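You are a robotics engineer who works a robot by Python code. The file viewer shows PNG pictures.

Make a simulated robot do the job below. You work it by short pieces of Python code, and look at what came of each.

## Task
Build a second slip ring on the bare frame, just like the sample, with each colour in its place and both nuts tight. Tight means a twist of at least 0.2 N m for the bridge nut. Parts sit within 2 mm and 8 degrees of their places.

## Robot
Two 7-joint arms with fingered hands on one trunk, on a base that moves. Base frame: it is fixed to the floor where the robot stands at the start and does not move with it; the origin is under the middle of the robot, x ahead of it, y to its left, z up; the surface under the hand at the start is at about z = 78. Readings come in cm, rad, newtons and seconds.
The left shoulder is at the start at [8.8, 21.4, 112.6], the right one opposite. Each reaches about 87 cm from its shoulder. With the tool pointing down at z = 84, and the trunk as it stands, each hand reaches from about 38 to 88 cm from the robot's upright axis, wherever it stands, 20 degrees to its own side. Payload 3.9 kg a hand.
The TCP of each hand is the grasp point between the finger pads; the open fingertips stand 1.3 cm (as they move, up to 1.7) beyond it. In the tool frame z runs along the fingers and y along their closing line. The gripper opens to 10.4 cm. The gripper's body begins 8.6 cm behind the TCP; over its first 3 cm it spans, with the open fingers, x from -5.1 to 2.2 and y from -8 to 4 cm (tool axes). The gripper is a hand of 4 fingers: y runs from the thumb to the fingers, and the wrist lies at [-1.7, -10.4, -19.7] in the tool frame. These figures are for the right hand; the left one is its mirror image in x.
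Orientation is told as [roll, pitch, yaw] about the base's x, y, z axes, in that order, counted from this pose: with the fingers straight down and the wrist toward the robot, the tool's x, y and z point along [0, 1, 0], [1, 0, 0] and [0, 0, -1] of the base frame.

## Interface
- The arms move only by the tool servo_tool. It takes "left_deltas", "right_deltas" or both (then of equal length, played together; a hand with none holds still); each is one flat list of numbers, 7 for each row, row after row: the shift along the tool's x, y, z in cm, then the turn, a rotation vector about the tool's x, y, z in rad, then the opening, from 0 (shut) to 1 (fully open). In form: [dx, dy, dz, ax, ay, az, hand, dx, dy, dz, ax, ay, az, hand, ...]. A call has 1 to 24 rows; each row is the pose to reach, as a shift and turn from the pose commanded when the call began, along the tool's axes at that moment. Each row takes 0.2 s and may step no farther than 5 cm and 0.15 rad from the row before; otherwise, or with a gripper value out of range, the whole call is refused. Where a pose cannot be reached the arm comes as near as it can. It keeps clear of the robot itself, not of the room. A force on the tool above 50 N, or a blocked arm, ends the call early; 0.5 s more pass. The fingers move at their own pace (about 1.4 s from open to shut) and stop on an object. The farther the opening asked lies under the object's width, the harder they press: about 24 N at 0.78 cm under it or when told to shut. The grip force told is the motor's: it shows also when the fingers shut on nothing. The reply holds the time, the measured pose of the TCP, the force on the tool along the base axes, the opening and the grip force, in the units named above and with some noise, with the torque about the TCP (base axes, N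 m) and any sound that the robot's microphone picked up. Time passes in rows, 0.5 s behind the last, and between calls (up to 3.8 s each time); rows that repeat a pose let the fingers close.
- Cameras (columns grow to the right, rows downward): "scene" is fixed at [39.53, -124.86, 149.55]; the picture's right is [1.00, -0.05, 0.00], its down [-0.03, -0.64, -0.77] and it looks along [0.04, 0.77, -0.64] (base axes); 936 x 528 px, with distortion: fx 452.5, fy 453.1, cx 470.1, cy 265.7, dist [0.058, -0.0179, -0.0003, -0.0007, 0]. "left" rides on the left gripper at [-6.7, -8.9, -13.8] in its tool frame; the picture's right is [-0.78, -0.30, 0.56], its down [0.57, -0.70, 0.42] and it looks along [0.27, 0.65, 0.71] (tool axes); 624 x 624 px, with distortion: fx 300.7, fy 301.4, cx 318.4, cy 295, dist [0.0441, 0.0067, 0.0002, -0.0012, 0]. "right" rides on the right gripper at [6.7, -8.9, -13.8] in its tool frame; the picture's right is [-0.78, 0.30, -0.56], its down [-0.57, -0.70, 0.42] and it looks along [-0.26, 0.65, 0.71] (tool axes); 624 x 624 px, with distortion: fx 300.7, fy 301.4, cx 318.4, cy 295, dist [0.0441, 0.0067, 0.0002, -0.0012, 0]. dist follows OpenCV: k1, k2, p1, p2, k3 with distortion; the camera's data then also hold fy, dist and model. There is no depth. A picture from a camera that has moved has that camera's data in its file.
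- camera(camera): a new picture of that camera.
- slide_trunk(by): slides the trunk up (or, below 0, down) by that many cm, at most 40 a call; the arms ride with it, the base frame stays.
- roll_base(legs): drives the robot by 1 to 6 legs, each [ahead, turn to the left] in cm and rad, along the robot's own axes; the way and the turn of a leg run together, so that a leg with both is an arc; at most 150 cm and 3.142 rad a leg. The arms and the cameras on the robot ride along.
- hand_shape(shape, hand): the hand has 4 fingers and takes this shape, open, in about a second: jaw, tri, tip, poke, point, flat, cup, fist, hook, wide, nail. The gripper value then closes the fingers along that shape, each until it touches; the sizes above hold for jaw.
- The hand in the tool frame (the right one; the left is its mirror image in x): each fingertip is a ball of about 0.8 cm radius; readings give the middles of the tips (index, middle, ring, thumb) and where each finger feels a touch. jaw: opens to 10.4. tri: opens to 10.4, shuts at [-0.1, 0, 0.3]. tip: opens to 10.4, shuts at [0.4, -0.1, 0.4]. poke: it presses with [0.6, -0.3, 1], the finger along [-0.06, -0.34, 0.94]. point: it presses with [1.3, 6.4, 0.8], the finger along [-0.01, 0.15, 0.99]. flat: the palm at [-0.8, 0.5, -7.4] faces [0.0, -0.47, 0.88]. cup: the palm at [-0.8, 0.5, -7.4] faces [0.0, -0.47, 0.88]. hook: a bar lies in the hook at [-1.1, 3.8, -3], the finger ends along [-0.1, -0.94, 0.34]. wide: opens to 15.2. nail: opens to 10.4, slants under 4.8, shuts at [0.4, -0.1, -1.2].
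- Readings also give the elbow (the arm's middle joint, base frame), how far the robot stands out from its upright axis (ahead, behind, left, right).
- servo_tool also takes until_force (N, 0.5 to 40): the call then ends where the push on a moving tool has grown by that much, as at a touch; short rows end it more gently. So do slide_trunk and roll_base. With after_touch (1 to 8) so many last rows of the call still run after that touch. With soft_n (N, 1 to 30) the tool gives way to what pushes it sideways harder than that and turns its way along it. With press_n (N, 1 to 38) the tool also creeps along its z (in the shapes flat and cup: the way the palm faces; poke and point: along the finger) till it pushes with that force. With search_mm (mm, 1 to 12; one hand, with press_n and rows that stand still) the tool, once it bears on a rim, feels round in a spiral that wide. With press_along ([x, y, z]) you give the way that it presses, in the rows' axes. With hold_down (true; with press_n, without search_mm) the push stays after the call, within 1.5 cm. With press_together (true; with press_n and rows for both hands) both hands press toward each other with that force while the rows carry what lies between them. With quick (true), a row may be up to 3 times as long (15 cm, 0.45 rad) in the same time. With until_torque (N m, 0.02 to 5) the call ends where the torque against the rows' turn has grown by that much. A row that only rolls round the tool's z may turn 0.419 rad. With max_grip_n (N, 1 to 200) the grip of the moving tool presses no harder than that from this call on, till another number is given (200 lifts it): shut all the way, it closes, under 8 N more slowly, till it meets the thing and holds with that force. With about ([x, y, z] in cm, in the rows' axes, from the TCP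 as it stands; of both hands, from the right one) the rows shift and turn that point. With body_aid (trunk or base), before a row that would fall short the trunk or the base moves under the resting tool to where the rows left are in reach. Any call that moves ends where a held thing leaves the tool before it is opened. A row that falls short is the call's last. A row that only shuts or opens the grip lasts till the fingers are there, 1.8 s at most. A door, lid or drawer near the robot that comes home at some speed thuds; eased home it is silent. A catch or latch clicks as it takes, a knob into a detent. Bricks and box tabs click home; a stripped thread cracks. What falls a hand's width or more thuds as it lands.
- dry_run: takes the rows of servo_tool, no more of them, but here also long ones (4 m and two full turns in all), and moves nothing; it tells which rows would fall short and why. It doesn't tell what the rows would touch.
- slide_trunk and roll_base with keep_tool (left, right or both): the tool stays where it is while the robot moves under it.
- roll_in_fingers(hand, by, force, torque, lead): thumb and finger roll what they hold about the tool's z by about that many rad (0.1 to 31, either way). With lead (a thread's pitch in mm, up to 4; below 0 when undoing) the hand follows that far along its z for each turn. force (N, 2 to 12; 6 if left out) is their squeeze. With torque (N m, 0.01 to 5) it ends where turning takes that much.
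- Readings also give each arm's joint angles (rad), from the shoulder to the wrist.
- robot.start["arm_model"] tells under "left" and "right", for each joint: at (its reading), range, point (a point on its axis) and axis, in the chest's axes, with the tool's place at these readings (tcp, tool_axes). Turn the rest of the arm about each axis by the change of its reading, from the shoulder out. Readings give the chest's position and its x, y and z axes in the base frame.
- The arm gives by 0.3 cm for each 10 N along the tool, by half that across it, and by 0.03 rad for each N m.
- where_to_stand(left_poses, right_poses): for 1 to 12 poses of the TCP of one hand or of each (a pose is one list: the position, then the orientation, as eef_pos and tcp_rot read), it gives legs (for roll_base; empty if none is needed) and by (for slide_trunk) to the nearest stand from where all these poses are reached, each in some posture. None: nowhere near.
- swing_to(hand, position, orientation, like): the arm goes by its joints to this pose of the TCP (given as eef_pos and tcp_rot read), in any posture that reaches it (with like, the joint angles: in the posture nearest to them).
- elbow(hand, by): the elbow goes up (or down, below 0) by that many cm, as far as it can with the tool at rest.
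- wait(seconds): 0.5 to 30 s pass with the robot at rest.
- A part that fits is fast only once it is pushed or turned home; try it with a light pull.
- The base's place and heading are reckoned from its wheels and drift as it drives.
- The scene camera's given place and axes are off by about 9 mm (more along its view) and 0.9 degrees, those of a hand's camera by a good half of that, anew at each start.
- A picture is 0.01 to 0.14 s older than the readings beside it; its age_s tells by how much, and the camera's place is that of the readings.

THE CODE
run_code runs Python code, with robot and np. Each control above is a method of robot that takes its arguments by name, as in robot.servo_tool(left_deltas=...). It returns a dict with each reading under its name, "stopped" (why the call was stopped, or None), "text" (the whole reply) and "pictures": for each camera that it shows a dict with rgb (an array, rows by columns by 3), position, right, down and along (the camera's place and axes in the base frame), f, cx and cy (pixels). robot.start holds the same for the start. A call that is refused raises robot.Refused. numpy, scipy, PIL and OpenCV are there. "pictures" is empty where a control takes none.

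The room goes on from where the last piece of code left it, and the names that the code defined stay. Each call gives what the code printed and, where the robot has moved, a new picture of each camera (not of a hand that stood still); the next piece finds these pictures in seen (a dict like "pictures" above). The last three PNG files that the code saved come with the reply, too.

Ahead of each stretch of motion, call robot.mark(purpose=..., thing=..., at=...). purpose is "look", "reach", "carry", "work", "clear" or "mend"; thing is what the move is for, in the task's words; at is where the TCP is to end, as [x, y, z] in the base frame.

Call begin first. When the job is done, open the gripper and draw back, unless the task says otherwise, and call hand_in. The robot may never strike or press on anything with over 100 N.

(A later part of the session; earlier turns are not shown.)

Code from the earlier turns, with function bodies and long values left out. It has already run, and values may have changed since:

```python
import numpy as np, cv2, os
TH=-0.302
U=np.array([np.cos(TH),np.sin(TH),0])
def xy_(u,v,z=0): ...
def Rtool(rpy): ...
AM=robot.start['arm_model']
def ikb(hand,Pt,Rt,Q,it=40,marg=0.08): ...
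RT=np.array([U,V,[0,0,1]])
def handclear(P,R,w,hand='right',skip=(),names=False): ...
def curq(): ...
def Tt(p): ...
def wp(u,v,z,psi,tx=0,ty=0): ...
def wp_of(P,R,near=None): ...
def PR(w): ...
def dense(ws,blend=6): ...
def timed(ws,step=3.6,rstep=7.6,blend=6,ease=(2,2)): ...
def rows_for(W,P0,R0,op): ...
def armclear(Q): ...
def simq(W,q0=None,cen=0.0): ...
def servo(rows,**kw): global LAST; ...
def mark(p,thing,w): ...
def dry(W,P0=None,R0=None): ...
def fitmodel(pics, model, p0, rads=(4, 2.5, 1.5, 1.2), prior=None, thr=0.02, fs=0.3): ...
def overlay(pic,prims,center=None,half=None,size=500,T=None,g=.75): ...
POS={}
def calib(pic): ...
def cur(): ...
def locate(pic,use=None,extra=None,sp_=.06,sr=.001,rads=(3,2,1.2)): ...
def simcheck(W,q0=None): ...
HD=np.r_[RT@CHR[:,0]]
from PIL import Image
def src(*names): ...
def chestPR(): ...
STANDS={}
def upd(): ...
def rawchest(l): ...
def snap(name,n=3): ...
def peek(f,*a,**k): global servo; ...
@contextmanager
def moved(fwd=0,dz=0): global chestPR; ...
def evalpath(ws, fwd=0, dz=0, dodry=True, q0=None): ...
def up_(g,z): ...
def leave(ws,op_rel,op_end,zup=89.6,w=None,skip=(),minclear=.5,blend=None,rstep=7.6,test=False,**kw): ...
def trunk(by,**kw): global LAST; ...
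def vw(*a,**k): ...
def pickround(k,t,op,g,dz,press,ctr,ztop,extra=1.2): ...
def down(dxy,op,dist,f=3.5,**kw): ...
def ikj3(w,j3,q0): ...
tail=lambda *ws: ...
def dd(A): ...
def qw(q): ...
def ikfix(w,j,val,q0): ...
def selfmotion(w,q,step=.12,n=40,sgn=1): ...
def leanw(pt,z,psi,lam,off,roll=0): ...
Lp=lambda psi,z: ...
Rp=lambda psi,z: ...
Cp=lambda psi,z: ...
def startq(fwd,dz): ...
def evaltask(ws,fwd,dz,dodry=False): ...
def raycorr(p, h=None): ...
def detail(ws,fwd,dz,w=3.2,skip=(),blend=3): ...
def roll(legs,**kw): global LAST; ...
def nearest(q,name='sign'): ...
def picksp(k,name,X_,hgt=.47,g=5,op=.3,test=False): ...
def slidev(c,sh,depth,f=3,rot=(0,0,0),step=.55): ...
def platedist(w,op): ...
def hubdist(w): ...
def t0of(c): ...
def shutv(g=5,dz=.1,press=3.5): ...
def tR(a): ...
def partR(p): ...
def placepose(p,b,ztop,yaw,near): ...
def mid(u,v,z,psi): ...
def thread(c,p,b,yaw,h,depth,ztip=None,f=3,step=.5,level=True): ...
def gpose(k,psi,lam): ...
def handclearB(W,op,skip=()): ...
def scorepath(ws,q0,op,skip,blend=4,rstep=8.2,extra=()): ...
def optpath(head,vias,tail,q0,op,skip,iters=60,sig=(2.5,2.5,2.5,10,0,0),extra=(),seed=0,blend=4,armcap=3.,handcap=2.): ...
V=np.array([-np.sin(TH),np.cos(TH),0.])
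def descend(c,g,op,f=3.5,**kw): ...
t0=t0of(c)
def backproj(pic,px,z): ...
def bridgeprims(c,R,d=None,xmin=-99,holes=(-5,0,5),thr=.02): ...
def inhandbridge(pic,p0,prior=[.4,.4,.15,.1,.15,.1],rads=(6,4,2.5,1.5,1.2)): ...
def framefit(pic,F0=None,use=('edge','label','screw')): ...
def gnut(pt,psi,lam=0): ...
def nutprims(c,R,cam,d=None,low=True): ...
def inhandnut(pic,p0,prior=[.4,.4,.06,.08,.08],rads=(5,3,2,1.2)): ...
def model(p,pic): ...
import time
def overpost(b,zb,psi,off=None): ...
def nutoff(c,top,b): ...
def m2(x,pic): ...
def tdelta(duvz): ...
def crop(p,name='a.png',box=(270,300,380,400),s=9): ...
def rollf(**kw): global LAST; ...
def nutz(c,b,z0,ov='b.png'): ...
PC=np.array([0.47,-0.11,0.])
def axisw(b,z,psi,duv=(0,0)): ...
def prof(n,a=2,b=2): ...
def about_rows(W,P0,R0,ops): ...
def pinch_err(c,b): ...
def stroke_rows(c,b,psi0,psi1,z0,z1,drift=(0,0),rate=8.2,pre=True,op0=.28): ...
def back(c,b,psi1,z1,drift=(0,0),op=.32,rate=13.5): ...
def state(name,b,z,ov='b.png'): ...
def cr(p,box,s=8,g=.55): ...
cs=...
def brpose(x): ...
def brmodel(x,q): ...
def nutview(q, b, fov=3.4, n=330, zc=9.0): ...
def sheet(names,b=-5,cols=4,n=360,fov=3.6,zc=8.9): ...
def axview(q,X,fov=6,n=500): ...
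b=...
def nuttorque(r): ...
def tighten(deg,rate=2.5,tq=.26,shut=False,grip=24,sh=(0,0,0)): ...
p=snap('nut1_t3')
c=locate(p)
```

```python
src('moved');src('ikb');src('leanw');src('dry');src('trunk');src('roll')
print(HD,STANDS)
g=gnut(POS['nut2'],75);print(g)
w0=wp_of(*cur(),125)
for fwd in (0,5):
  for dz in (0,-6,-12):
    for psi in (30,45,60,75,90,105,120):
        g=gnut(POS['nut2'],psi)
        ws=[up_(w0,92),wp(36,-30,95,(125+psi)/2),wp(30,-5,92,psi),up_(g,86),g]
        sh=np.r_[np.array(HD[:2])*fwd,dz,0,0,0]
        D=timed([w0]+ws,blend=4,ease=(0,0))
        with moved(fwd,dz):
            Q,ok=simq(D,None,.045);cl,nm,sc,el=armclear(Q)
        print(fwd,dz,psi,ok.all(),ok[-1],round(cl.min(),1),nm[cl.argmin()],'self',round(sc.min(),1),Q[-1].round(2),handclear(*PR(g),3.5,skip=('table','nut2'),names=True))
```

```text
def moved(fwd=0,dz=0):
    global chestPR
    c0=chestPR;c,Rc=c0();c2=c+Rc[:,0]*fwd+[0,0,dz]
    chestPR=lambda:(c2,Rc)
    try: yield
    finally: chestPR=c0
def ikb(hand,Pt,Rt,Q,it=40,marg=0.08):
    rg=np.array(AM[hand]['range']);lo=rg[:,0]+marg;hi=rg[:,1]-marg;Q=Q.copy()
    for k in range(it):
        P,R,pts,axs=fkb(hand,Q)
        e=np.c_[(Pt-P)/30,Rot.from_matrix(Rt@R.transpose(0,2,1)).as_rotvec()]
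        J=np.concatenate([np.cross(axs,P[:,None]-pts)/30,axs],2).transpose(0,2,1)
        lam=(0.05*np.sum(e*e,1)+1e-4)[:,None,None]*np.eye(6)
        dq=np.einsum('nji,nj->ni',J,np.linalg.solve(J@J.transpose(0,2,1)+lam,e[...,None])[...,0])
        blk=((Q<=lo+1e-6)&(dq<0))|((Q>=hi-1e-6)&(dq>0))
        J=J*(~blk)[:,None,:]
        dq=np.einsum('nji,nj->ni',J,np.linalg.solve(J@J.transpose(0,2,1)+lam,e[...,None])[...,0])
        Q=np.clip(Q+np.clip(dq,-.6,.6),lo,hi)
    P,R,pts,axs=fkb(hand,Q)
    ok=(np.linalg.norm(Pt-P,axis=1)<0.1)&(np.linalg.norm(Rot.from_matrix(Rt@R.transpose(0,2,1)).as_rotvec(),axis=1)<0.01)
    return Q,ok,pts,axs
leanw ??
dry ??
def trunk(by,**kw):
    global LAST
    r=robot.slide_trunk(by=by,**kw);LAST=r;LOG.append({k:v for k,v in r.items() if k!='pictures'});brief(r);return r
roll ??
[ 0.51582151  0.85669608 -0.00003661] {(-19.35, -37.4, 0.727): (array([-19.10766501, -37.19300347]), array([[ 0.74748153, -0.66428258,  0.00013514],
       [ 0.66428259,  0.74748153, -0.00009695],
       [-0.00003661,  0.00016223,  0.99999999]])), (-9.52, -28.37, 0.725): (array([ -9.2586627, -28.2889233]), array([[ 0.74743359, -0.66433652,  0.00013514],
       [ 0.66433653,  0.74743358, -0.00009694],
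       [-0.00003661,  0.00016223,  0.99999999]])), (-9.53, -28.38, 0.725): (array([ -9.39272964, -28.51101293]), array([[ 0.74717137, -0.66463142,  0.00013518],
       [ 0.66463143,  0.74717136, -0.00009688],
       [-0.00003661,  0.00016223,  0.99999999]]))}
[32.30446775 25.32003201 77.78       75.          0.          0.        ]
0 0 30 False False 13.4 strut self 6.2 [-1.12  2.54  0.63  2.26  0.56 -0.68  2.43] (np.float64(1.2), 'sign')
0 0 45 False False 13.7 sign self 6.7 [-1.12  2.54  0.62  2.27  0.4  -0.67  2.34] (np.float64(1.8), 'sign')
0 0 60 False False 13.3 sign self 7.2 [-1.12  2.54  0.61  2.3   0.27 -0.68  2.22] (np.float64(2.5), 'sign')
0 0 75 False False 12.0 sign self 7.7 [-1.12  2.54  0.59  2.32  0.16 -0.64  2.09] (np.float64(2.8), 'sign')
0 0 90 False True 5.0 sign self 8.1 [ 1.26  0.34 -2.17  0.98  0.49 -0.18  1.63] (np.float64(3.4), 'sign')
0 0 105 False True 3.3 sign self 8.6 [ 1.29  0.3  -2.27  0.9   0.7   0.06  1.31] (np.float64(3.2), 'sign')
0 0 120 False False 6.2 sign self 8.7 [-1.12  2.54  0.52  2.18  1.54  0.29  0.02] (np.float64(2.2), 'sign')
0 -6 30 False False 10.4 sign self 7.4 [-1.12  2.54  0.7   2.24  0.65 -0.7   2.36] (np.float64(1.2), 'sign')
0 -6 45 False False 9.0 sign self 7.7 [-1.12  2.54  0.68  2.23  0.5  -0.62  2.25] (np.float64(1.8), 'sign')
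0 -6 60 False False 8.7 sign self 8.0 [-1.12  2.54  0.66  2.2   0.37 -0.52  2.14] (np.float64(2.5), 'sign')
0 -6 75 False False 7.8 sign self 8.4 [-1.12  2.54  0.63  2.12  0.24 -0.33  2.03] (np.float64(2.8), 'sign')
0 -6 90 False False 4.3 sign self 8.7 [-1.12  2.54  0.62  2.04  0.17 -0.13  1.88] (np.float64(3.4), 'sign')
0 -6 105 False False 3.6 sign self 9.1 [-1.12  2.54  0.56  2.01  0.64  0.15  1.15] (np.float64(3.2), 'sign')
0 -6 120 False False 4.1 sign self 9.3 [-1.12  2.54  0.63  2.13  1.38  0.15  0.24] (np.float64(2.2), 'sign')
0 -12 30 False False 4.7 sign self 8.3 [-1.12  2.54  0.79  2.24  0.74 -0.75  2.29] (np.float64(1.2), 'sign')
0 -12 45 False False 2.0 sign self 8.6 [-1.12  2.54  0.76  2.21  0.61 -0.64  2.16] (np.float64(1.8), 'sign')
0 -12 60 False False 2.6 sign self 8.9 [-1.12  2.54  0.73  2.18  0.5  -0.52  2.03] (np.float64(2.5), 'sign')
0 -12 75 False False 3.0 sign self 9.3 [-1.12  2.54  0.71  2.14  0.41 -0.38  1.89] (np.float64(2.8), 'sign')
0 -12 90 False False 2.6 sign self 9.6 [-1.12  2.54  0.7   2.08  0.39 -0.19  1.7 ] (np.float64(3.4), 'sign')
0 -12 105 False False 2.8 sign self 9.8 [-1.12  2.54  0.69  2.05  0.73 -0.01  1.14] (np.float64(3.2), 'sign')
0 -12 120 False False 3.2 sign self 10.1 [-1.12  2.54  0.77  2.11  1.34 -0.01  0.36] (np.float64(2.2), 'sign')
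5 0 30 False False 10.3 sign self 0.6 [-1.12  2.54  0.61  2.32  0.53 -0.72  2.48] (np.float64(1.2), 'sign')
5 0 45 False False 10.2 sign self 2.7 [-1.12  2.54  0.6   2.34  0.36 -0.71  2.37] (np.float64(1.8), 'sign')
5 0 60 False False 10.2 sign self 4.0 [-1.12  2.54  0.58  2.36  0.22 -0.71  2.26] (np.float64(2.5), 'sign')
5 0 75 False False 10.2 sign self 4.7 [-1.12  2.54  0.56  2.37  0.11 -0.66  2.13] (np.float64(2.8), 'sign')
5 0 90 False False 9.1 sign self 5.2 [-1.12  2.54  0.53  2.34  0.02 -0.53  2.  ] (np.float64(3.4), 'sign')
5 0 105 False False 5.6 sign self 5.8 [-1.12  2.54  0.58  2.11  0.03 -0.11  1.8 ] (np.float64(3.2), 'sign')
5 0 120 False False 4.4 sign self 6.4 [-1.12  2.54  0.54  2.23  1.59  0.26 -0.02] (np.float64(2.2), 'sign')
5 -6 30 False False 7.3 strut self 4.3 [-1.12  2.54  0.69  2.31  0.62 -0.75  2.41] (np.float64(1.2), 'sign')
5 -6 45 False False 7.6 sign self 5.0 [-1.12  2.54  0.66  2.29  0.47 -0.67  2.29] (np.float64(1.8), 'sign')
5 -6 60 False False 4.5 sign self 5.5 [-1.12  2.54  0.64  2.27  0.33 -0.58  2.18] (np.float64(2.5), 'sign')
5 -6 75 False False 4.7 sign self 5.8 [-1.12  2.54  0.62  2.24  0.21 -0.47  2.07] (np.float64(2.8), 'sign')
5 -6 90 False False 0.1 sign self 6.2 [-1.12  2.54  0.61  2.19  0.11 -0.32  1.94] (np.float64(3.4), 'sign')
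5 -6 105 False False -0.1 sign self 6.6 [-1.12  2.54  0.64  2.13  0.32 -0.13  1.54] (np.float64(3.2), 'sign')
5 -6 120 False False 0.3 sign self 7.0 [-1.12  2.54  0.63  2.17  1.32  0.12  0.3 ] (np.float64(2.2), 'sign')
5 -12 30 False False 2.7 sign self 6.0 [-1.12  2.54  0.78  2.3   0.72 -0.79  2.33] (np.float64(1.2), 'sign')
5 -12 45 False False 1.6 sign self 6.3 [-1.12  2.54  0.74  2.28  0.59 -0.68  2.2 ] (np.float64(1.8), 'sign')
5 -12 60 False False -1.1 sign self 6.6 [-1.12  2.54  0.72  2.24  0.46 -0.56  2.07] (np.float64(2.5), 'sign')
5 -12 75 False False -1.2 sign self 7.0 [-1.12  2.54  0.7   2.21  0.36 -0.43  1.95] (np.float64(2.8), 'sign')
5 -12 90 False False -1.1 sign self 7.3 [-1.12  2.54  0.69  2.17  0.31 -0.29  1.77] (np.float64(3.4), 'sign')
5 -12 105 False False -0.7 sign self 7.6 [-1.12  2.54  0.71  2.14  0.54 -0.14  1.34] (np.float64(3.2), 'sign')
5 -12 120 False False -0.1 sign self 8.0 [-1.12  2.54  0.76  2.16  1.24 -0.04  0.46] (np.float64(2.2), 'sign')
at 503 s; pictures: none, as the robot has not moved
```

```python
rg=np.array(AM['right']['range']);rng=np.random.default_rng(1)
def postures(w_,fwd=0,dz=0,n=200):
    with moved(fwd,dz):
        cc,Rc=chestPR();P,R=PR(w_)
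        Q0=rg[:,0]+rng.random((n,7))*np.ptp(rg,axis=1)
        Q,ok,_,_=ikb('right',np.repeat(((P-cc)@Rc)[None],n,0),np.repeat((Rc.T@R)[None],n,0),Q0,60,0.08)
        Q=Q[ok]
        if not len(Q): return Q,None,None,None
        cl,nm,sc,el=armclear(Q)
    return Q,cl,sc,el
for fwd,dz in ((0,0),(0,-6),(5,0)):
    for psi in (45,60,75,90,105,120):
        Q,cl,sc,el=postures(gnut(POS['nut2'],psi),fwd,dz)
        if not len(Q): print(fwd,dz,psi,'none');continue
        g_=(cl>2)&(sc>1);print(fwd,dz,psi,len(Q),g_.sum(),'j4',Q[:,3].mean().round(2))
        if g_.any() and psi in (75,105) and (fwd,dz)==(0,0):
            i=np.where(g_)[0];i=i[np.argsort(Q[i,0])][::max(1,len(i)//8)]
            for j in i: print('    ',Q[j].round(2),round(cl[j],1),round(sc[j],1),el[j].round(0))
for psi in (60,75,90,105,120):
    g=gnut(POS['nut2'],psi)
    ws=[w0,up_(w0,91),wp(40,-38,90,128),wp(36,-22,85,125),wp(34,0,84,(psi+125)/2),up_(g,83),g]
    D=timed(ws,blend=4,ease=(0,0));W=D[np.linspace(0,len(D)-1,min(25,len(D))).round().astype(int)[1:]]
    print(psi,scorepath(ws,curq(),3.5,('table','nut2')),dry(W)[:300])
```

```text
0 0 45 113 94 j4 0.82
0 0 60 134 106 j4 0.87
0 0 75 98 91 j4 0.88
     [ 0.51 -0.21 -0.24  0.87 -0.2  -0.75  0.27] 9.4 1.2 [ 23. -18. 106.]
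     [ 0.62  0.12 -0.85  0.95  0.15 -0.75  0.69] 9.4 5.2 [ 31. -19. 107.]
     [ 0.73  0.22 -0.72  0.83 -2.7   0.7  -2.77] 4.8 7.2 [ 35. -17. 110.]
     [ 0.84  0.32 -1.36  1.02  0.38 -0.66  1.09] 8.7 8.2 [ 37. -17. 111.]
     [ 0.91  0.35 -1.5   1.03  0.43 -0.63  1.21] 8.6 8.7 [ 37. -16. 113.]
     [ 1.1   0.33 -1.53  0.76 -2.19  0.5  -2.36] 6.2 9.1 [ 37. -13. 117.]
     [ 1.26  0.33 -2.13  1.05  0.53 -0.42  1.79] 7.7 9.4 [ 38. -11. 120.]
     [ 1.41  0.22 -2.46  1.02  0.45 -0.28  2.22] 5.8 8.8 [ 35.  -9. 123.]
     [ 1.45  0.13 -2.49  0.72 -1.36  0.17 -2.18] 7.0 8.0 [ 33.  -7. 124.]
0 0 90 75 45 j4 0.89
0 0 105 88 62 j4 0.78
     [ 0.63 -0.11 -0.24  0.82  0.41 -0.83 -0.53] 4.7 3.2 [ 26. -16. 107.]
     [ 0.76  0.23 -0.96  0.93  0.86 -0.64 -0.12] 4.7 7.1 [ 34. -17. 110.]
     [ 0.87  0.31 -1.23  0.95  1.   -0.52  0.03] 4.7 8.3 [ 37. -16. 112.]
     [ 1.01  0.36 -1.54  0.97  1.15 -0.38  0.21] 4.7 9.2 [ 38. -14. 115.]
     [ 1.23  0.34 -2.    0.98  1.29 -0.14  0.51] 4.7 9.5 [ 38. -11. 120.]
     [ 1.29  0.3  -2.27  0.9   0.68  0.07  1.33] 3.2 9.3 [ 37. -11. 120.]
     [ 1.39 -0.32  2.47  0.53 -1.29 -0.57 -1.32] 4.7 4.7 [ 24.  -7. 120.]
     [ 1.41  0.19 -2.3   0.94  2.2  -0.03 -0.03] 4.7 8.4 [ 34.  -8. 123.]
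     [ 1.42  0.15 -2.3   0.83  2.73 -0.11 -0.54] 4.7 8.0 [ 33.  -7. 123.]
0 0 120 117 51 j4 0.55
0 -6 45 99 72 j4 1.07
0 -6 60 107 84 j4 1.09
0 -6 75 105 85 j4 1.11
0 -6 90 90 59 j4 1.09
0 -6 105 98 68 j4 1.05
0 -6 120 131 82 j4 0.84
5 0 45 101 74 j4 1.09
5 0 60 101 63 j4 1.16
5 0 75 107 88 j4 1.17
5 0 90 102 72 j4 1.15
5 0 105 105 63 j4 1.09
5 0 120 121 84 j4 0.98
60 {'n': 24, 'ok': True, 'nok': 0, 'arm': 4.6, 'an': 'sign', 'hand': 0.8, 'hn': 'frame', 'q': array([ 0.51, -0.25, -0.26,  0.81, -0.47, -0.79,  0.69]), 'j4': (np.float64(0.81), np.float64(2.41)), 'soft': 6.67135220572044, 'self': -1.5898371054308855} every row is in reach
75 {'n': 25, 'ok': True, 'nok': 0, 'arm': 4.2, 'an': 'sign', 'hand': 0.8, 'hn': 'frame', 'q': array([ 0.51, -0.18, -0.3 ,  0.88, -0.17, -0.76,  0.31]), 'j4': (np.float64(0.88), np.float64(2.41)), 'soft': 6.691201588289548, 'self': 0.840070840926189} every row is in reach
90 {'n': 25, 'ok': True, 'nok': 0, 'arm': 3.7, 'an': 'sign', 'hand': 0.8, 'hn': 'frame', 'q': array([ 0.55, -0.11, -0.35,  0.9 ,  0.17, -0.77, -0.07]), 'j4': (np.float64(0.9), np.float64(2.41)), 'soft': 6.680208771148985, 'self': 2.5141027927675133} every row is in reach
105 {'n': 25, 'ok': True, 'nok': 0, 'arm': 3.3, 'an': 'sign', 'hand': 0.8, 'hn': 'frame', 'q': array([ 0.63, -0.04, -0.39,  0.85,  0.51, -0.81, -0.44]), 'j4': (np.float64(0.85), np.float64(2.41)), 'soft': 6.627159524815046, 'self': 3.8985828643368077} every row is in reach
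120 {'n': 25, 'ok': True, 'nok': 0, 'arm': 2.7, 'an': 'sign', 'hand': 0.8, 'hn': 'frame', 'q': array([ 0.77, -0.01, -0.41,  0.68,  0.82, -0.86, -0.83]), 'j4': (np.float64(0.68), np.float64(2.41)), 'soft': 6.406580488562646, 'self': 5.038744412702119} every row is in reach
at 503 s; pictures: scene
```

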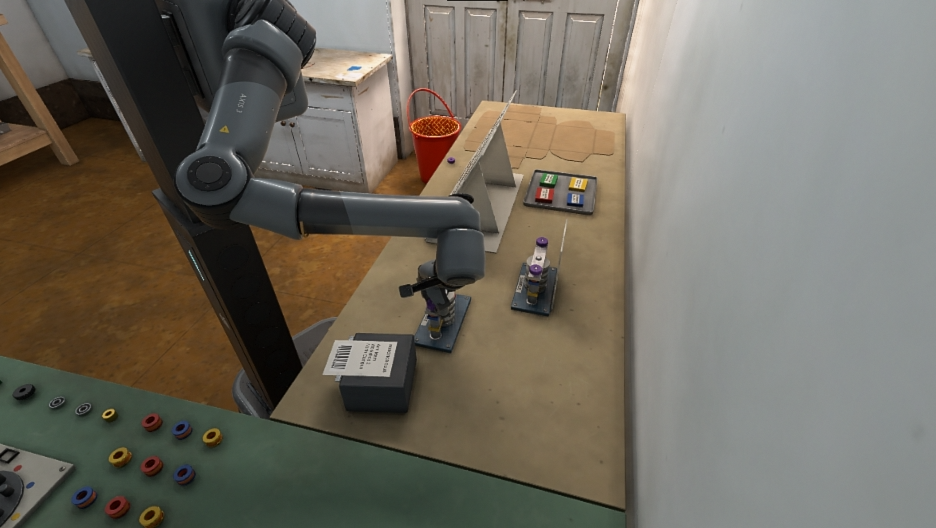

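```python
src('handclearB');src('dense')
PS2=85
g=gnut(POS['nut2'],PS2);hov=up_(g,g[2]+2.6)
w0=wp_of(*cur(),125);upw=up_(w0,90.3)
head=[upw];tail=[up_(g,82.5),hov]
Q0=simq(np.array([w0,upw]),None,.045)[0][-1]
def f_(s): return min(s['arm'],6)+1.5*min(s['hand'],3.5)-2*s['nok']-.25*s['n']+.3*s['soft']-8*max(0,s['j4'][1]-2.36)+.7*min(s['self'],4)
def sc_(V):
    ws=head+list(V)+tail;s=scorepath(ws,Q0,3.5,('table','nut2'),blend=6)
    D=dense(ws,6)[::3];D=D[np.linalg.norm(D[:,:3]-upw[:3],axis=1)>6];hc,hn=handclearB(D,3.5,('table','nut2'));s['hand']=round(float(hc.min()),1);s['hn']=hn[hc.argmin()]
    s['table']=round(float(handclearB(D[:-4],3.5,('nut2',))[0].min()),1)
    return s
V=np.array([wp(40,-38,90.5,128),wp(35.5,-22,85,122),wp(32.5,2,84,100)]);b=sc_(V);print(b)
rg_=np.random.default_rng(0);t0=time.time()
for i in range(260):
    V2=V+rg_.normal(size=V.shape)*np.array([1.5,2,1.5,7,0,0])*(1-.7*i/260)*(rg_.random((3,1))<.6);V2[:,2]=np.maximum(V2[:,2],82.5);s=sc_(V2)
    if f_(s)>f_(b): V,b=V2,s
    if time.time()-t0>100: break
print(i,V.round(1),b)
```

```text
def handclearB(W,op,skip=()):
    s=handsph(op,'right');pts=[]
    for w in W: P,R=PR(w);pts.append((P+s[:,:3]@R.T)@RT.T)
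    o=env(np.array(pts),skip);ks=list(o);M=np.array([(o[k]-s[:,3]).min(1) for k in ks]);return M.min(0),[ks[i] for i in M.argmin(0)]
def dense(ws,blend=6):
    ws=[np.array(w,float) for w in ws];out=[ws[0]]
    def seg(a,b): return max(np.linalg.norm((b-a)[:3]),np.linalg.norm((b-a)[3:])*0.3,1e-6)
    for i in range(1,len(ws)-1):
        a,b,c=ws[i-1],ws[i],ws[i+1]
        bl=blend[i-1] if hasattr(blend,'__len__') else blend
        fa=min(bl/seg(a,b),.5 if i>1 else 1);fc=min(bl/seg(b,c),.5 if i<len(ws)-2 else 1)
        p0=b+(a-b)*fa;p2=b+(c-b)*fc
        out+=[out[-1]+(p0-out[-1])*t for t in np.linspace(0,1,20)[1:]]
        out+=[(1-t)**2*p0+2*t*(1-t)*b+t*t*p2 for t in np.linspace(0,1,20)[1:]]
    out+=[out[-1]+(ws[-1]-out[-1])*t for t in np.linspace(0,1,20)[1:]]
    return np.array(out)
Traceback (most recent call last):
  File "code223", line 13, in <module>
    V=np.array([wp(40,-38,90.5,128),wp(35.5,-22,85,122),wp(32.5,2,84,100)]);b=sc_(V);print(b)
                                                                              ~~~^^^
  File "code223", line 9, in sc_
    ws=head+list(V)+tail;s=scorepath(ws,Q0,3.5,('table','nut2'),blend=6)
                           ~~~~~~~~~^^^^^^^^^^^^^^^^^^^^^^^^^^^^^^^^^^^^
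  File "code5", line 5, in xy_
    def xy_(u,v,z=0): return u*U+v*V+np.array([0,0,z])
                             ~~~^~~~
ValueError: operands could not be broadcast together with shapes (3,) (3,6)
at 503 s; pictures: none, as the robot has not moved
```

```python
V=RT[1].copy();print(U,V,RT,np.array([-np.sin(TH),np.cos(TH),0]),Tt(xy_(1,2,3)))
VV=np.array([wp(40,-38,90.5,128),wp(35.5,-22,85,122),wp(32.5,2,84,100)]);b=sc_(VV);print(b)
rg_=np.random.default_rng(0);t0=time.time()
for i in range(260):
    VV2=VV+rg_.normal(size=VV.shape)*np.array([1.5,2,1.5,7,0,0])*(1-.7*i/260)*(rg_.random((3,1))<.6);VV2[:,2]=np.maximum(VV2[:,2],82.5);s=sc_(VV2)
    if f_(s)>f_(b): VV,b=VV2,s
    if time.time()-t0>100: break
print(i,VV.round(1),b)
```

```text
[ 0.95474354 -0.29743029  0.        ] [0.29743029 0.95474354 0.        ] [[ 0.95474354 -0.29743029  0.        ]
 [ 0.29743029  0.95474354  0.        ]
 [ 0.          0.          1.        ]] [0.29743029 0.95474354 0.        ] [1. 2. 3.]
{'n': 23, 'ok': True, 'nok': 0, 'arm': 5.1, 'an': 'sign', 'hand': 3.1, 'hn': 'frame', 'q': array([ 0.51, -0.14, -0.31,  1.01,  0.04, -0.85,  0.03]), 'j4': (np.float64(1.01), np.float64(2.43)), 'soft': 6.959869122141664, 'self': 1.7051347389926148, 'table': 2.7}
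259 [[ 42.9 -36.1  94.1 116.3   0.    0. ]
 [ 33.9 -21.8  85.3 114.9   0.    0. ]
 [ 31.9   3.3  82.5  91.7   0.    0. ]] {'n': 23, 'ok': True, 'nok': 0, 'arm': 7.0, 'an': 'sign', 'hand': 4.1, 'hn': 'sign', 'q': array([ 0.55,  0.03, -0.58,  1.04,  0.2 , -0.83,  0.23]), 'j4': (np.float64(1.04), np.float64(2.48)), 'soft': 6.985918738758562, 'self': 4.136127098340635, 'table': 2.7}
at 503 s; pictures: none, as the robot has not moved
```

```python
def f_(s): return min(s['arm'],5)+1.5*min(s['hand'],2.8)-2*s['nok']-.25*s['n']+.3*s['soft']-40*max(0,s['j4'][1]-2.37)+.7*min(s['self'],3.5)
VV=np.array([wp(42,-39,91,124),wp(36,-23,84.5,122),wp(32,2,83,95)]);b=sc_(VV);print(b)
rg_=np.random.default_rng(1);t0=time.time()
for i in range(300):
    VV2=VV+rg_.normal(size=VV.shape)*np.array([1.5,2,1.5,7,0,0])*(1-.7*i/300)*(rg_.random((3,1))<.6);VV2[:,2]=np.maximum(VV2[:,2],82.5);s=sc_(VV2)
    if f_(s)>f_(b): VV,b=VV2,s
    if time.time()-t0>100: break
print(i,VV.round(1),b)
ws=head+list(VV)+tail
D=timed(ws,blend=6,ease=(0,0));Q,ok=simq(D,Q0,.045);cl,nm,sc,el=armclear(Q);hc,hn=handclearB(D,3.5,('nut2',))
for a in zip(D,Q,cl,nm,sc,hc,hn): print(a[0][:4].round(1),a[1].round(2),round(a[2],1),a[3],round(a[4],1),round(a[5],1),a[6])
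```

```text
{'n': 23, 'ok': True, 'nok': 0, 'arm': 5.1, 'an': 'sign', 'hand': 2.8, 'hn': 'sign', 'q': array([ 0.51, -0.15, -0.29,  1.  ,  0.03, -0.85,  0.02]), 'j4': (np.float64(1.0), np.float64(2.4)), 'soft': 6.950831487145551, 'self': 0.7634948628091154, 'table': 2.7}
299 [[ 43.1 -34.6  90.7 143.8   0.    0. ]
 [ 34.7 -18.4  84.4 123.2   0.    0. ]
 [ 37.   -3.5  90.5  90.7   0.    0. ]] {'n': 23, 'ok': True, 'nok': 0, 'arm': 5.1, 'an': 'sign', 'hand': 2.8, 'hn': 'sign', 'q': array([ 0.52, -0.08, -0.41,  1.02,  0.1 , -0.85,  0.1 ]), 'j4': (np.float64(1.02), np.float64(2.37)), 'soft': 6.967850243998027, 'self': 2.765100172027978, 'table': 2.7}
[ 48.5 -46.6  90.4 128.8] [-0.96  0.6   0.78  2.    1.68 -1.66 -1.76] 17.6 frame 11.1 2.5 frame
[ 47.  -43.3  90.5 132.9] [-0.95  0.6   0.72  2.09  1.65 -1.65 -1.72] 17.1 frame 11.1 3.2 frame
[ 45.6 -40.1  90.5 136.9] [-0.93  0.61  0.66  2.17  1.62 -1.63 -1.68] 17.4 frame 11.3 3.3 frame
[ 44.1 -36.8  90.4 139.8] [-0.9   0.62  0.59  2.24  1.58 -1.62 -1.62] 15.8 sign 11.5 3.4 frame
[ 42.6 -33.6  89.9 140.3] [-0.87  0.63  0.51  2.29  1.53 -1.58 -1.55] 13.3 sign 11.5 4.8 frame
[ 41.  -30.5  89.1 138.5] [-0.84  0.62  0.41  2.33  1.45 -1.52 -1.46] 11.4 sign 11.4 6.0 sign
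[ 39.5 -27.5  87.9 134.8] [-0.8   0.59  0.31  2.36  1.35 -1.44 -1.35] 9.5 sign 11.1 4.1 sign
[ 37.9 -24.5  86.7 130.9] [-0.77  0.57  0.2   2.37  1.24 -1.37 -1.24] 7.7 sign 10.8 3.1 sign
[ 36.4 -21.4  85.7 126.8] [-0.72  0.53  0.09  2.37  1.11 -1.31 -1.12] 6.2 sign 10.4 3.0 sign
[ 35.5 -18.   85.4 121.2] [-0.66  0.49 -0.01  2.37  0.97 -1.26 -0.97] 5.2 sign 9.9 3.4 sign
[ 35.4 -14.5  86.1 114.5] [-0.59  0.44 -0.08  2.37  0.83 -1.24 -0.8 ] 5.1 sign 9.3 3.7 sign
[ 35.8 -11.1  87.3 107.4] [-0.51  0.39 -0.13  2.36  0.69 -1.25 -0.63] 5.7 sign 8.7 3.8 sign
[ 36.3  -7.8  88.6 100.3] [-0.43  0.33 -0.18  2.34  0.55 -1.27 -0.47] 7.0 sign 8.0 3.9 sign
[36.5 -4.4 89.4 94.5] [-0.33  0.28 -0.23  2.29  0.42 -1.29 -0.33] 8.0 sign 7.3 3.9 sign
[36.4 -0.8 89.5 90.9] [-0.24  0.23 -0.28  2.21  0.32 -1.29 -0.24] 8.7 sign 6.6 3.8 sign
[36.   2.7 88.8 89.4] [-0.15  0.18 -0.32  2.11  0.26 -1.27 -0.18] 9.0 sign 6.0 3.8 sign
[35.4  6.1 87.8 88.8] [-0.06  0.15 -0.35  1.99  0.21 -1.24 -0.14] 9.2 sign 5.4 3.8 sign
[34.9  9.5 86.9 88.1] [ 0.02  0.11 -0.37  1.87  0.18 -1.2  -0.1 ] 9.3 sign 4.8 3.8 sign
[34.3 12.9 85.9 87.4] [ 0.11  0.07 -0.39  1.73  0.15 -1.16 -0.06] 9.5 sign 4.1 3.8 sign
[33.8 16.3 85.  86.8] [ 0.21  0.03 -0.4   1.59  0.12 -1.11 -0.02] 9.6 sign 3.5 3.8 sign
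[33.2 19.8 84.1 86.1] [ 0.31 -0.01 -0.4   1.42  0.11 -1.05  0.02] 9.8 sign 3.0 3.9 sign
[32.7 23.1 82.9 85.5] [ 0.42 -0.05 -0.4   1.23  0.1  -0.97  0.07] 9.8 sign 2.8 4.3 sign
[32.3 25.4 80.4 85. ] [ 0.52 -0.08 -0.41  1.02  0.1  -0.85  0.1 ] 9.0 sign 2.8 2.7 table
at 503 s; pictures: none, as the robot has not moved
```

```python
best=None
for v3 in (wp(37,-3.5,90.5,90.7),wp(35,-1,87,92),wp(34.5,0,85.5,92),wp(35,-3,86.5,95)):
    s=sc_([wp(43,-35,90.7,138),wp(34.7,-18.4,84.6,121),v3]);print(v3[:4],s)
vias=[wp(43,-35,90.7,138),wp(34.7,-18.4,84.6,121),wp(35,-1,87,92)]
path=[w0,upw]+vias+tail;bl=[1.2,6,6,6,2]
W=timed(path,step=4.55,rstep=8,blend=bl,ease=(2,2));W=np.vstack([w0,W]);print(len(W));print(W[:5].round(1))
P0,R0=cur();rows=rows_for(W,P0,R0,.335);rows[:6]=[0.]*6
t=robot.dry_run(right_deltas=rows)['text'].split('\n')[0];print(t,simcheck(W))
hc,hn=handclearB(dense(path,bl)[::2],3.5,('nut2',));print(hc.round(1),set(hn))
# the way back with the nut, to the left post
gl=overpost(5,89.45,135);Qh=simq(W,None,.045)[0][-1]
print(scorepath([g,up_(g,83),vias[2],vias[1],wp(43,-33,92,135),up_(gl,92),gl],Qh,2.0,('table','nut2'),blend=5))
```

```text
[37.  -3.5 90.5 90.7] {'n': 23, 'ok': True, 'nok': 0, 'arm': 5.4, 'an': 'sign', 'hand': 3.0, 'hn': 'sign', 'q': array([ 0.52, -0.08, -0.4 ,  1.02,  0.09, -0.85,  0.1 ]), 'j4': (np.float64(1.02), np.float64(2.39)), 'soft': 6.969605614897564, 'self': 2.68846005978863, 'table': 2.7}
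[35. -1. 87. 92.] {'n': 23, 'ok': True, 'nok': 0, 'arm': 5.2, 'an': 'sign', 'hand': 3.0, 'hn': 'sign', 'q': array([ 0.51, -0.11, -0.36,  1.01,  0.07, -0.85,  0.07]), 'j4': (np.float64(1.01), np.float64(2.39)), 'soft': 6.969630661152525, 'self': 2.2845450790319877, 'table': 2.7}
[34.5  0.  85.5 92. ] {'n': 23, 'ok': True, 'nok': 0, 'arm': 5.1, 'an': 'sign', 'hand': 3.0, 'hn': 'sign', 'q': array([ 0.51, -0.12, -0.35,  1.01,  0.06, -0.85,  0.06]), 'j4': (np.float64(1.01), np.float64(2.39)), 'soft': 6.969594439351761, 'self': 2.1314985436349456, 'table': 2.7}
[35.  -3.  86.5 95. ] {'n': 23, 'ok': True, 'nok': 0, 'arm': 5.2, 'an': 'sign', 'hand': 3.0, 'hn': 'sign', 'q': array([ 0.51, -0.11, -0.36,  1.01,  0.07, -0.85,  0.07]), 'j4': (np.float64(1.01), np.float64(2.39)), 'soft': 6.969606809328599, 'self': 2.2552617396773913, 'table': 2.7}
22
[[ 50.  -49.9  86.7 124.8  -0.2  -0.1]
 [ 50.  -49.9  88.2 124.8  -0.2  -0.1]
 [ 49.4 -48.7  90.3 125.8  -0.2  -0.1]
 [ 47.5 -44.7  90.4 129.4  -0.1  -0. ]
 [ 45.6 -40.7  90.5 133.   -0.1  -0. ]]
every row is in reach (5.3, 'sign', True, array([ 0.51, -0.1 , -0.37,  1.01,  0.07, -0.85,  0.07]))
[0.8 1.  1.2 1.2 1.2 1.3 1.4 1.5 1.6 1.8 1.9 2.1 2.2 2.3 2.3 2.4 2.4 2.4 2.3 2.3 2.2 2.3 2.7 3.  3.2 3.2 3.4 3.6 3.7 3.5 3.5 3.6 3.7 4.  4.6 5.3 6.2
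 6.3 5.5 5.  4.6 4.2 3.9 3.7 3.6 3.3 3.2 3.  2.9 3.  3.2 3.4 3.5 3.5 3.5 3.7 3.9 3.9 3.9 3.9 3.9 3.9 4.  4.  4.  4.  4.  4.  4.1 4.1 4.  4.  4.  4.
 3.9 3.9 3.9 3.9 3.9 3.9 3.9 3.9 3.9 3.9 3.9 4.3 4.5 4.6 4.6 4.6 4.5 4.2 3.9 3.6 3.2 2.8 2.8 2.8 2.8 2.8 2.8 2.8 2.8 2.7 2.7] {'frame', 'table', 'sign'}
{'n': 22, 'ok': True, 'nok': 0, 'arm': 5.3, 'an': 'sign', 'hand': 1.4, 'hn': 'frame', 'q': array([-0.88,  0.78,  0.61,  1.99,  1.7 , -1.54, -1.7 ]), 'j4': (np.float64(1.09), np.float64(2.4)), 'soft': 6.804692806995334, 'self': 2.4376416889609267}
at 503 s; pictures: scene
```

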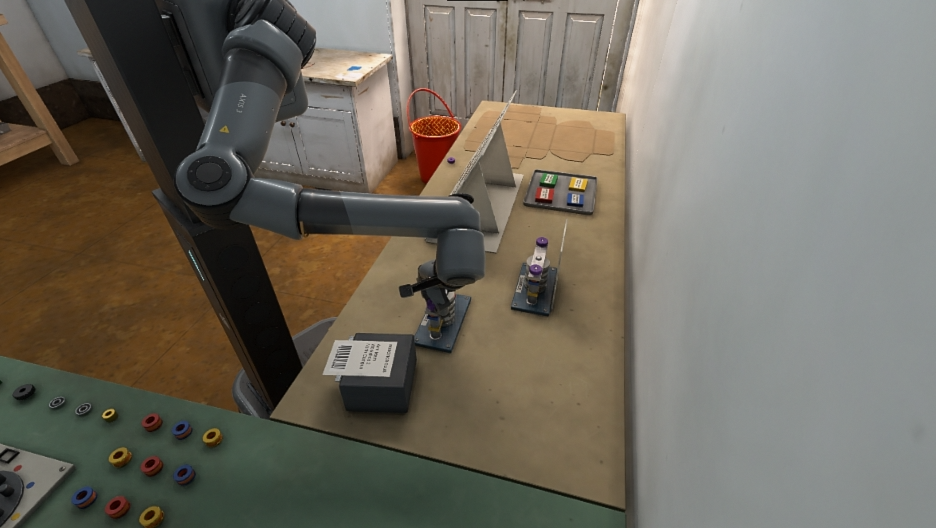

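```python
P0,R0=cur();w0=wp_of(P0,R0,125)
path=[up_(w0,89.3),up_(w0,90.4)]+vias+tail;bl=[1.0,6,6,6,2]
W=timed(path,step=4.5,rstep=8,blend=bl,ease=(1,2));W=np.vstack([w0,up_(w0,87.7),up_(w0,89.3),W]);print(len(W));print(W[:6].round(1));print(W[-3:].round(1))
rows=rows_for(W,P0,R0,.335);rows[:6]=[0.]*6
t=robot.dry_run(right_deltas=rows)['text'].split('\n')[0];ac=simcheck(W);print(t,ac)
assert t.startswith('every') and ac[0]>3 and len(W)<=24
mark('reach','second nut',hov)
r=servo(rows);print([x for x in armclear(curq())[:3]])
p=snap('hov_nut2');c=calib(p)
def nutfit(c,xy0,z=79.46,ov='a.png',rads=(8,5,3,1.5,1.2)):
    mdl=lambda x,q:nutprims(xy_(x[0],x[1],z),np.eye(3),c['position'])
    x,inf=fitmodel([c],mdl,np.array(xy0,float),rads=rads)
    print('nut',x.round(2),inf['n'],inf['of'],round(inf['rms'],2),'in tool',((xy_(x[0],x[1],z)-c['P'])@c['R']).round(2))
    Image.fromarray(overlay(c,mdl(x,c),size=600,T=inf['T'][0])).save(ov);return x
x=nutfit(c,POS['nut2'][:2])
```

```text
23
[[ 50.  -49.9  86.7 124.8  -0.2  -0.1]
 [ 50.  -49.9  87.7 124.8  -0.2  -0.1]
 [ 50.  -49.9  89.3 124.8  -0.2  -0.1]
 [ 49.3 -48.5  90.4 126.   -0.2  -0.1]
 [ 47.5 -44.5  90.5 129.5  -0.1  -0. ]
 [ 45.6 -40.5  90.6 133.1  -0.1  -0. ]]
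[[32.6 22.5 83.  85.8  0.   0. ]
 [32.3 25.1 81.8 85.1  0.   0. ]
 [32.3 25.4 80.4 85.   0.   0. ]]
every row is in reach (5.3, 'sign', True, array([ 0.51, -0.1 , -0.37,  1.01,  0.07, -0.85,  0.07]))
t 508.6 wp [33.05 25.69 80.26 84.51  0.17  0.11] F [-0.9, 0.5, 0.2] T [-0.01, -0.01, -0.01] open 3.64 grip 0.1 stopped None
   q [0.634, 0.187, -0.829, 1.068, 0.342, -0.785, 0.436] elbow [ 33. -19. 107.] chestz 128.96 tips [[0.93, 2.44, -1.28], [-1.15, -0.22, -4.59], [-2.91, -0.68, -5.42], [-0.01, -2.7, -1.24]]
   extra {"right joints allow a turn about the tool's z of": [1.047, -0.873]}
[array([8.74734104]), ['sign'], array([6.22283107])]
nut [31.74 25.27] 100 100 0.2 in tool [ 1.17 -0.41  0.88]
at 509 s; pictures: scene, right, a.png
```

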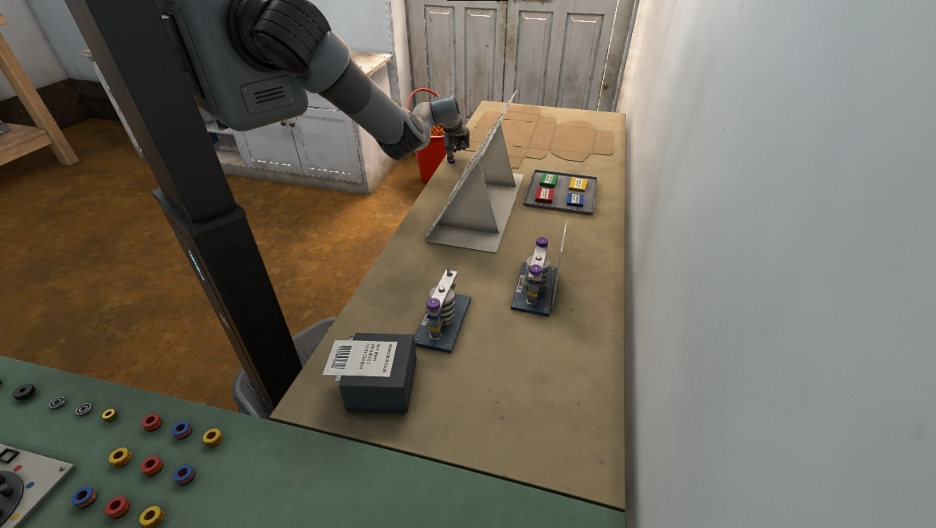

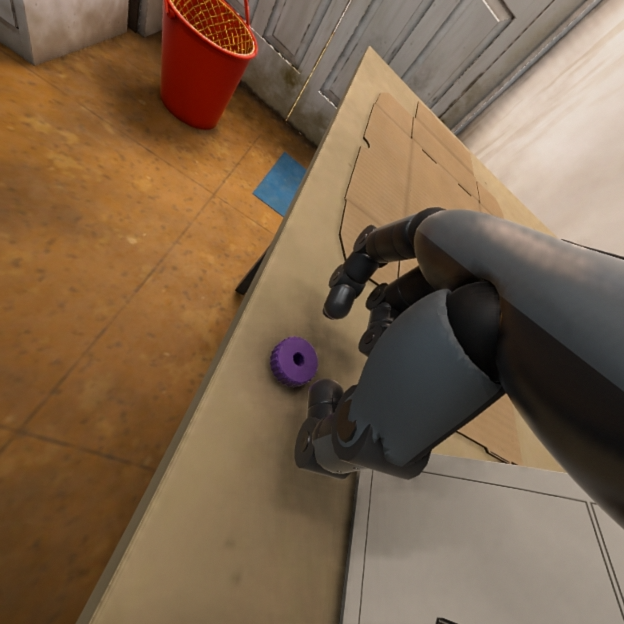

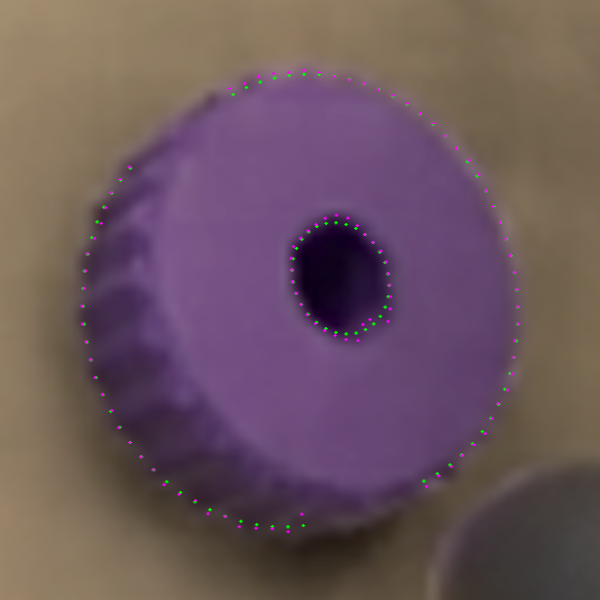

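```python
POS['nut2']=np.r_[x,79.46]
wc=wp_of(c['P'],c['R'],85);g=gnut(POS['nut2'],wc[3]);print(wc.round(2),g.round(2))
Wd=[wc+(g-wc)*.6,g.copy()];Wd[0][2]=wc[2]-.3;Wd[1][2]=wc[2]-.75
Wd+=[up_(g,z) for z in (79.05,78.6,78.25,78.0,77.85,77.72)]
rows=rows_for(np.array(Wd),c['P'],c['R'],.335);print(robot.dry_run(right_deltas=rows)['text'].split('\n')[0])
r=servo(rows,until_force=3)
p=snap('in_nut2');c=calib(p);print(wp_of(c['P'],c['R'],85).round(2));x=nutfit(c,x);pp,inf,im=inhandnut(p,[.44,-.12,-1.75,0,0])
```

```text
[32.95 25.57 80.34 84.42  0.19  0.05] [32.19 25.35 77.78 84.42  0.    0.  ]
every row is in reach
t 510.6 wp [32.49 25.24 77.56 84.51  0.06  0.11] F [-0.6, -0.1, 1.2] T [0.03, 0.01, -0.02] open 3.64 grip 0.0 stopped None
   q [0.628, 0.145, -0.846, 0.976, 0.318, -0.71, 0.447] elbow [ 32. -19. 107.] chestz 128.96 tips [[0.93, 2.44, -1.28], [-1.15, -0.22, -4.59], [-2.91, -0.68, -5.42], [-0.01, -2.7, -1.24]]
   extra {'right_touch': [[1.38, 2.02, -0.35], None, None, None], "right joints allow a turn about the tool's z of": [1.047, -0.698]}
[32.25 25.24 77.69 84.44  0.09  0.17]
nut [31.69 25.19] 98 100 0.2 in tool [ 0.56 -0.12 -1.77]
held [ 0.58 -0.15 -1.8 ] [-0.3  0.6] 104 100 0.2
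at 511 s; pictures: scene, right, a.png
```

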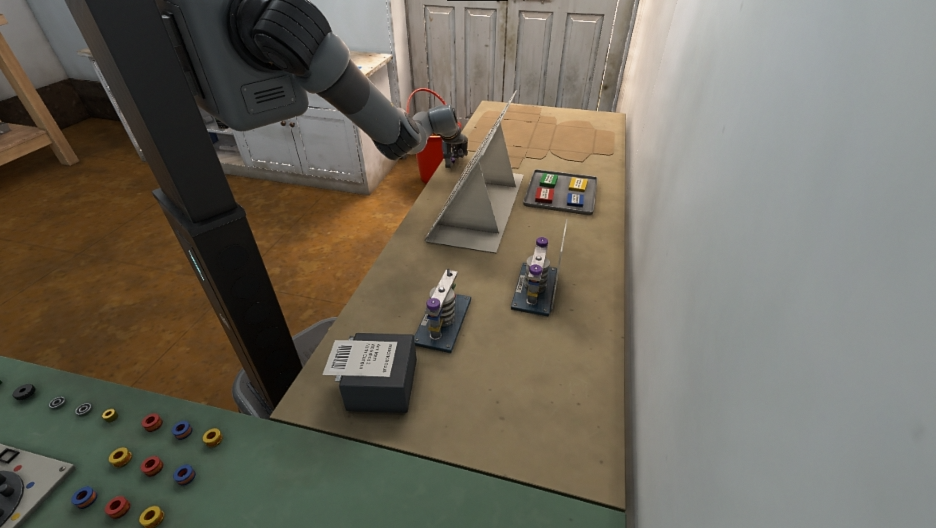

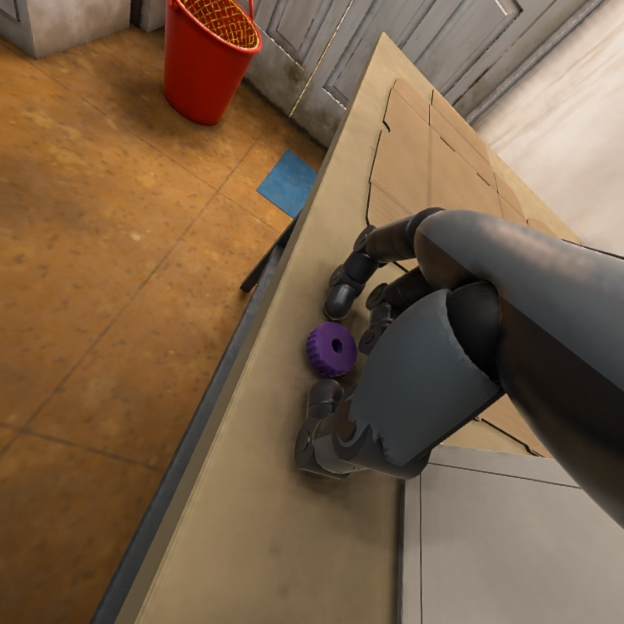

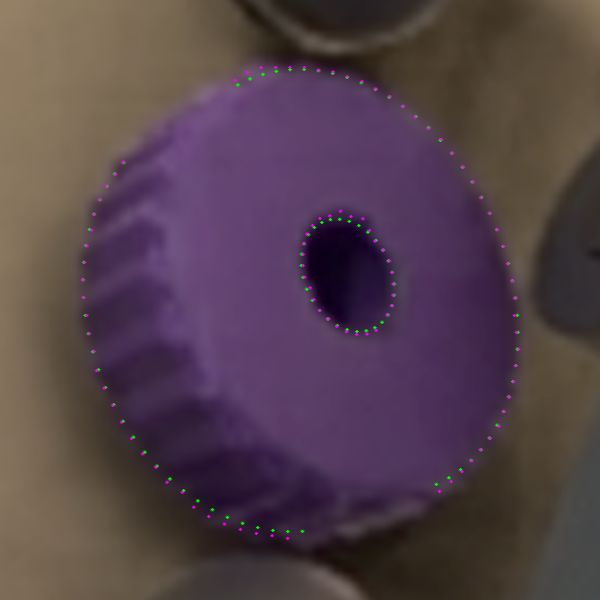

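```python
rows=[0.12,0,-.04,0,0,0,.3]+[0.12,0,-.04,0,0,0,0]*3
r=servo([float(v) for v in rows],max_grip_n=7)
p=snap('held_nut2');c=calib(p);pp,inf,im=inhandnut(p,[.44,-.12,-1.75,0,0]);Image.fromarray(im).save('a.png');HP=pp.copy()
```

```text
t 512.7 wp [32.23 25.37 77.59 84.51  0.17  0.11] F [-0.2, 0.5, 0.3] T [0.0, -0.01, -0.02] open 2.14 grip 6.7 stopped None
   q [0.628, 0.145, -0.846, 0.976, 0.314, -0.712, 0.449] elbow [ 32. -19. 107.] chestz 128.96 tips [[0.8, 1.6, -1.26], [-1.11, -0.3, -5.54], [-2.93, -0.56, -6.27], [0.07, -1.91, -1.41]]
   extra {'left_mean force': [-0.02, -0.18, 0.29], 'right_mean force': [-0.1, 0.01, -0.11], 'right_touch': [[0.65, 1.1, -1.37], None, None, [0.24, -1.3, -1.34]], "right joints allow a turn about the tool's z of": [1.047, -0.698]}
held [ 0.42  0.05 -1.79] [-0.2  0.4] 95 100 0.2
at 513 s; pictures: scene, right, a.png
```

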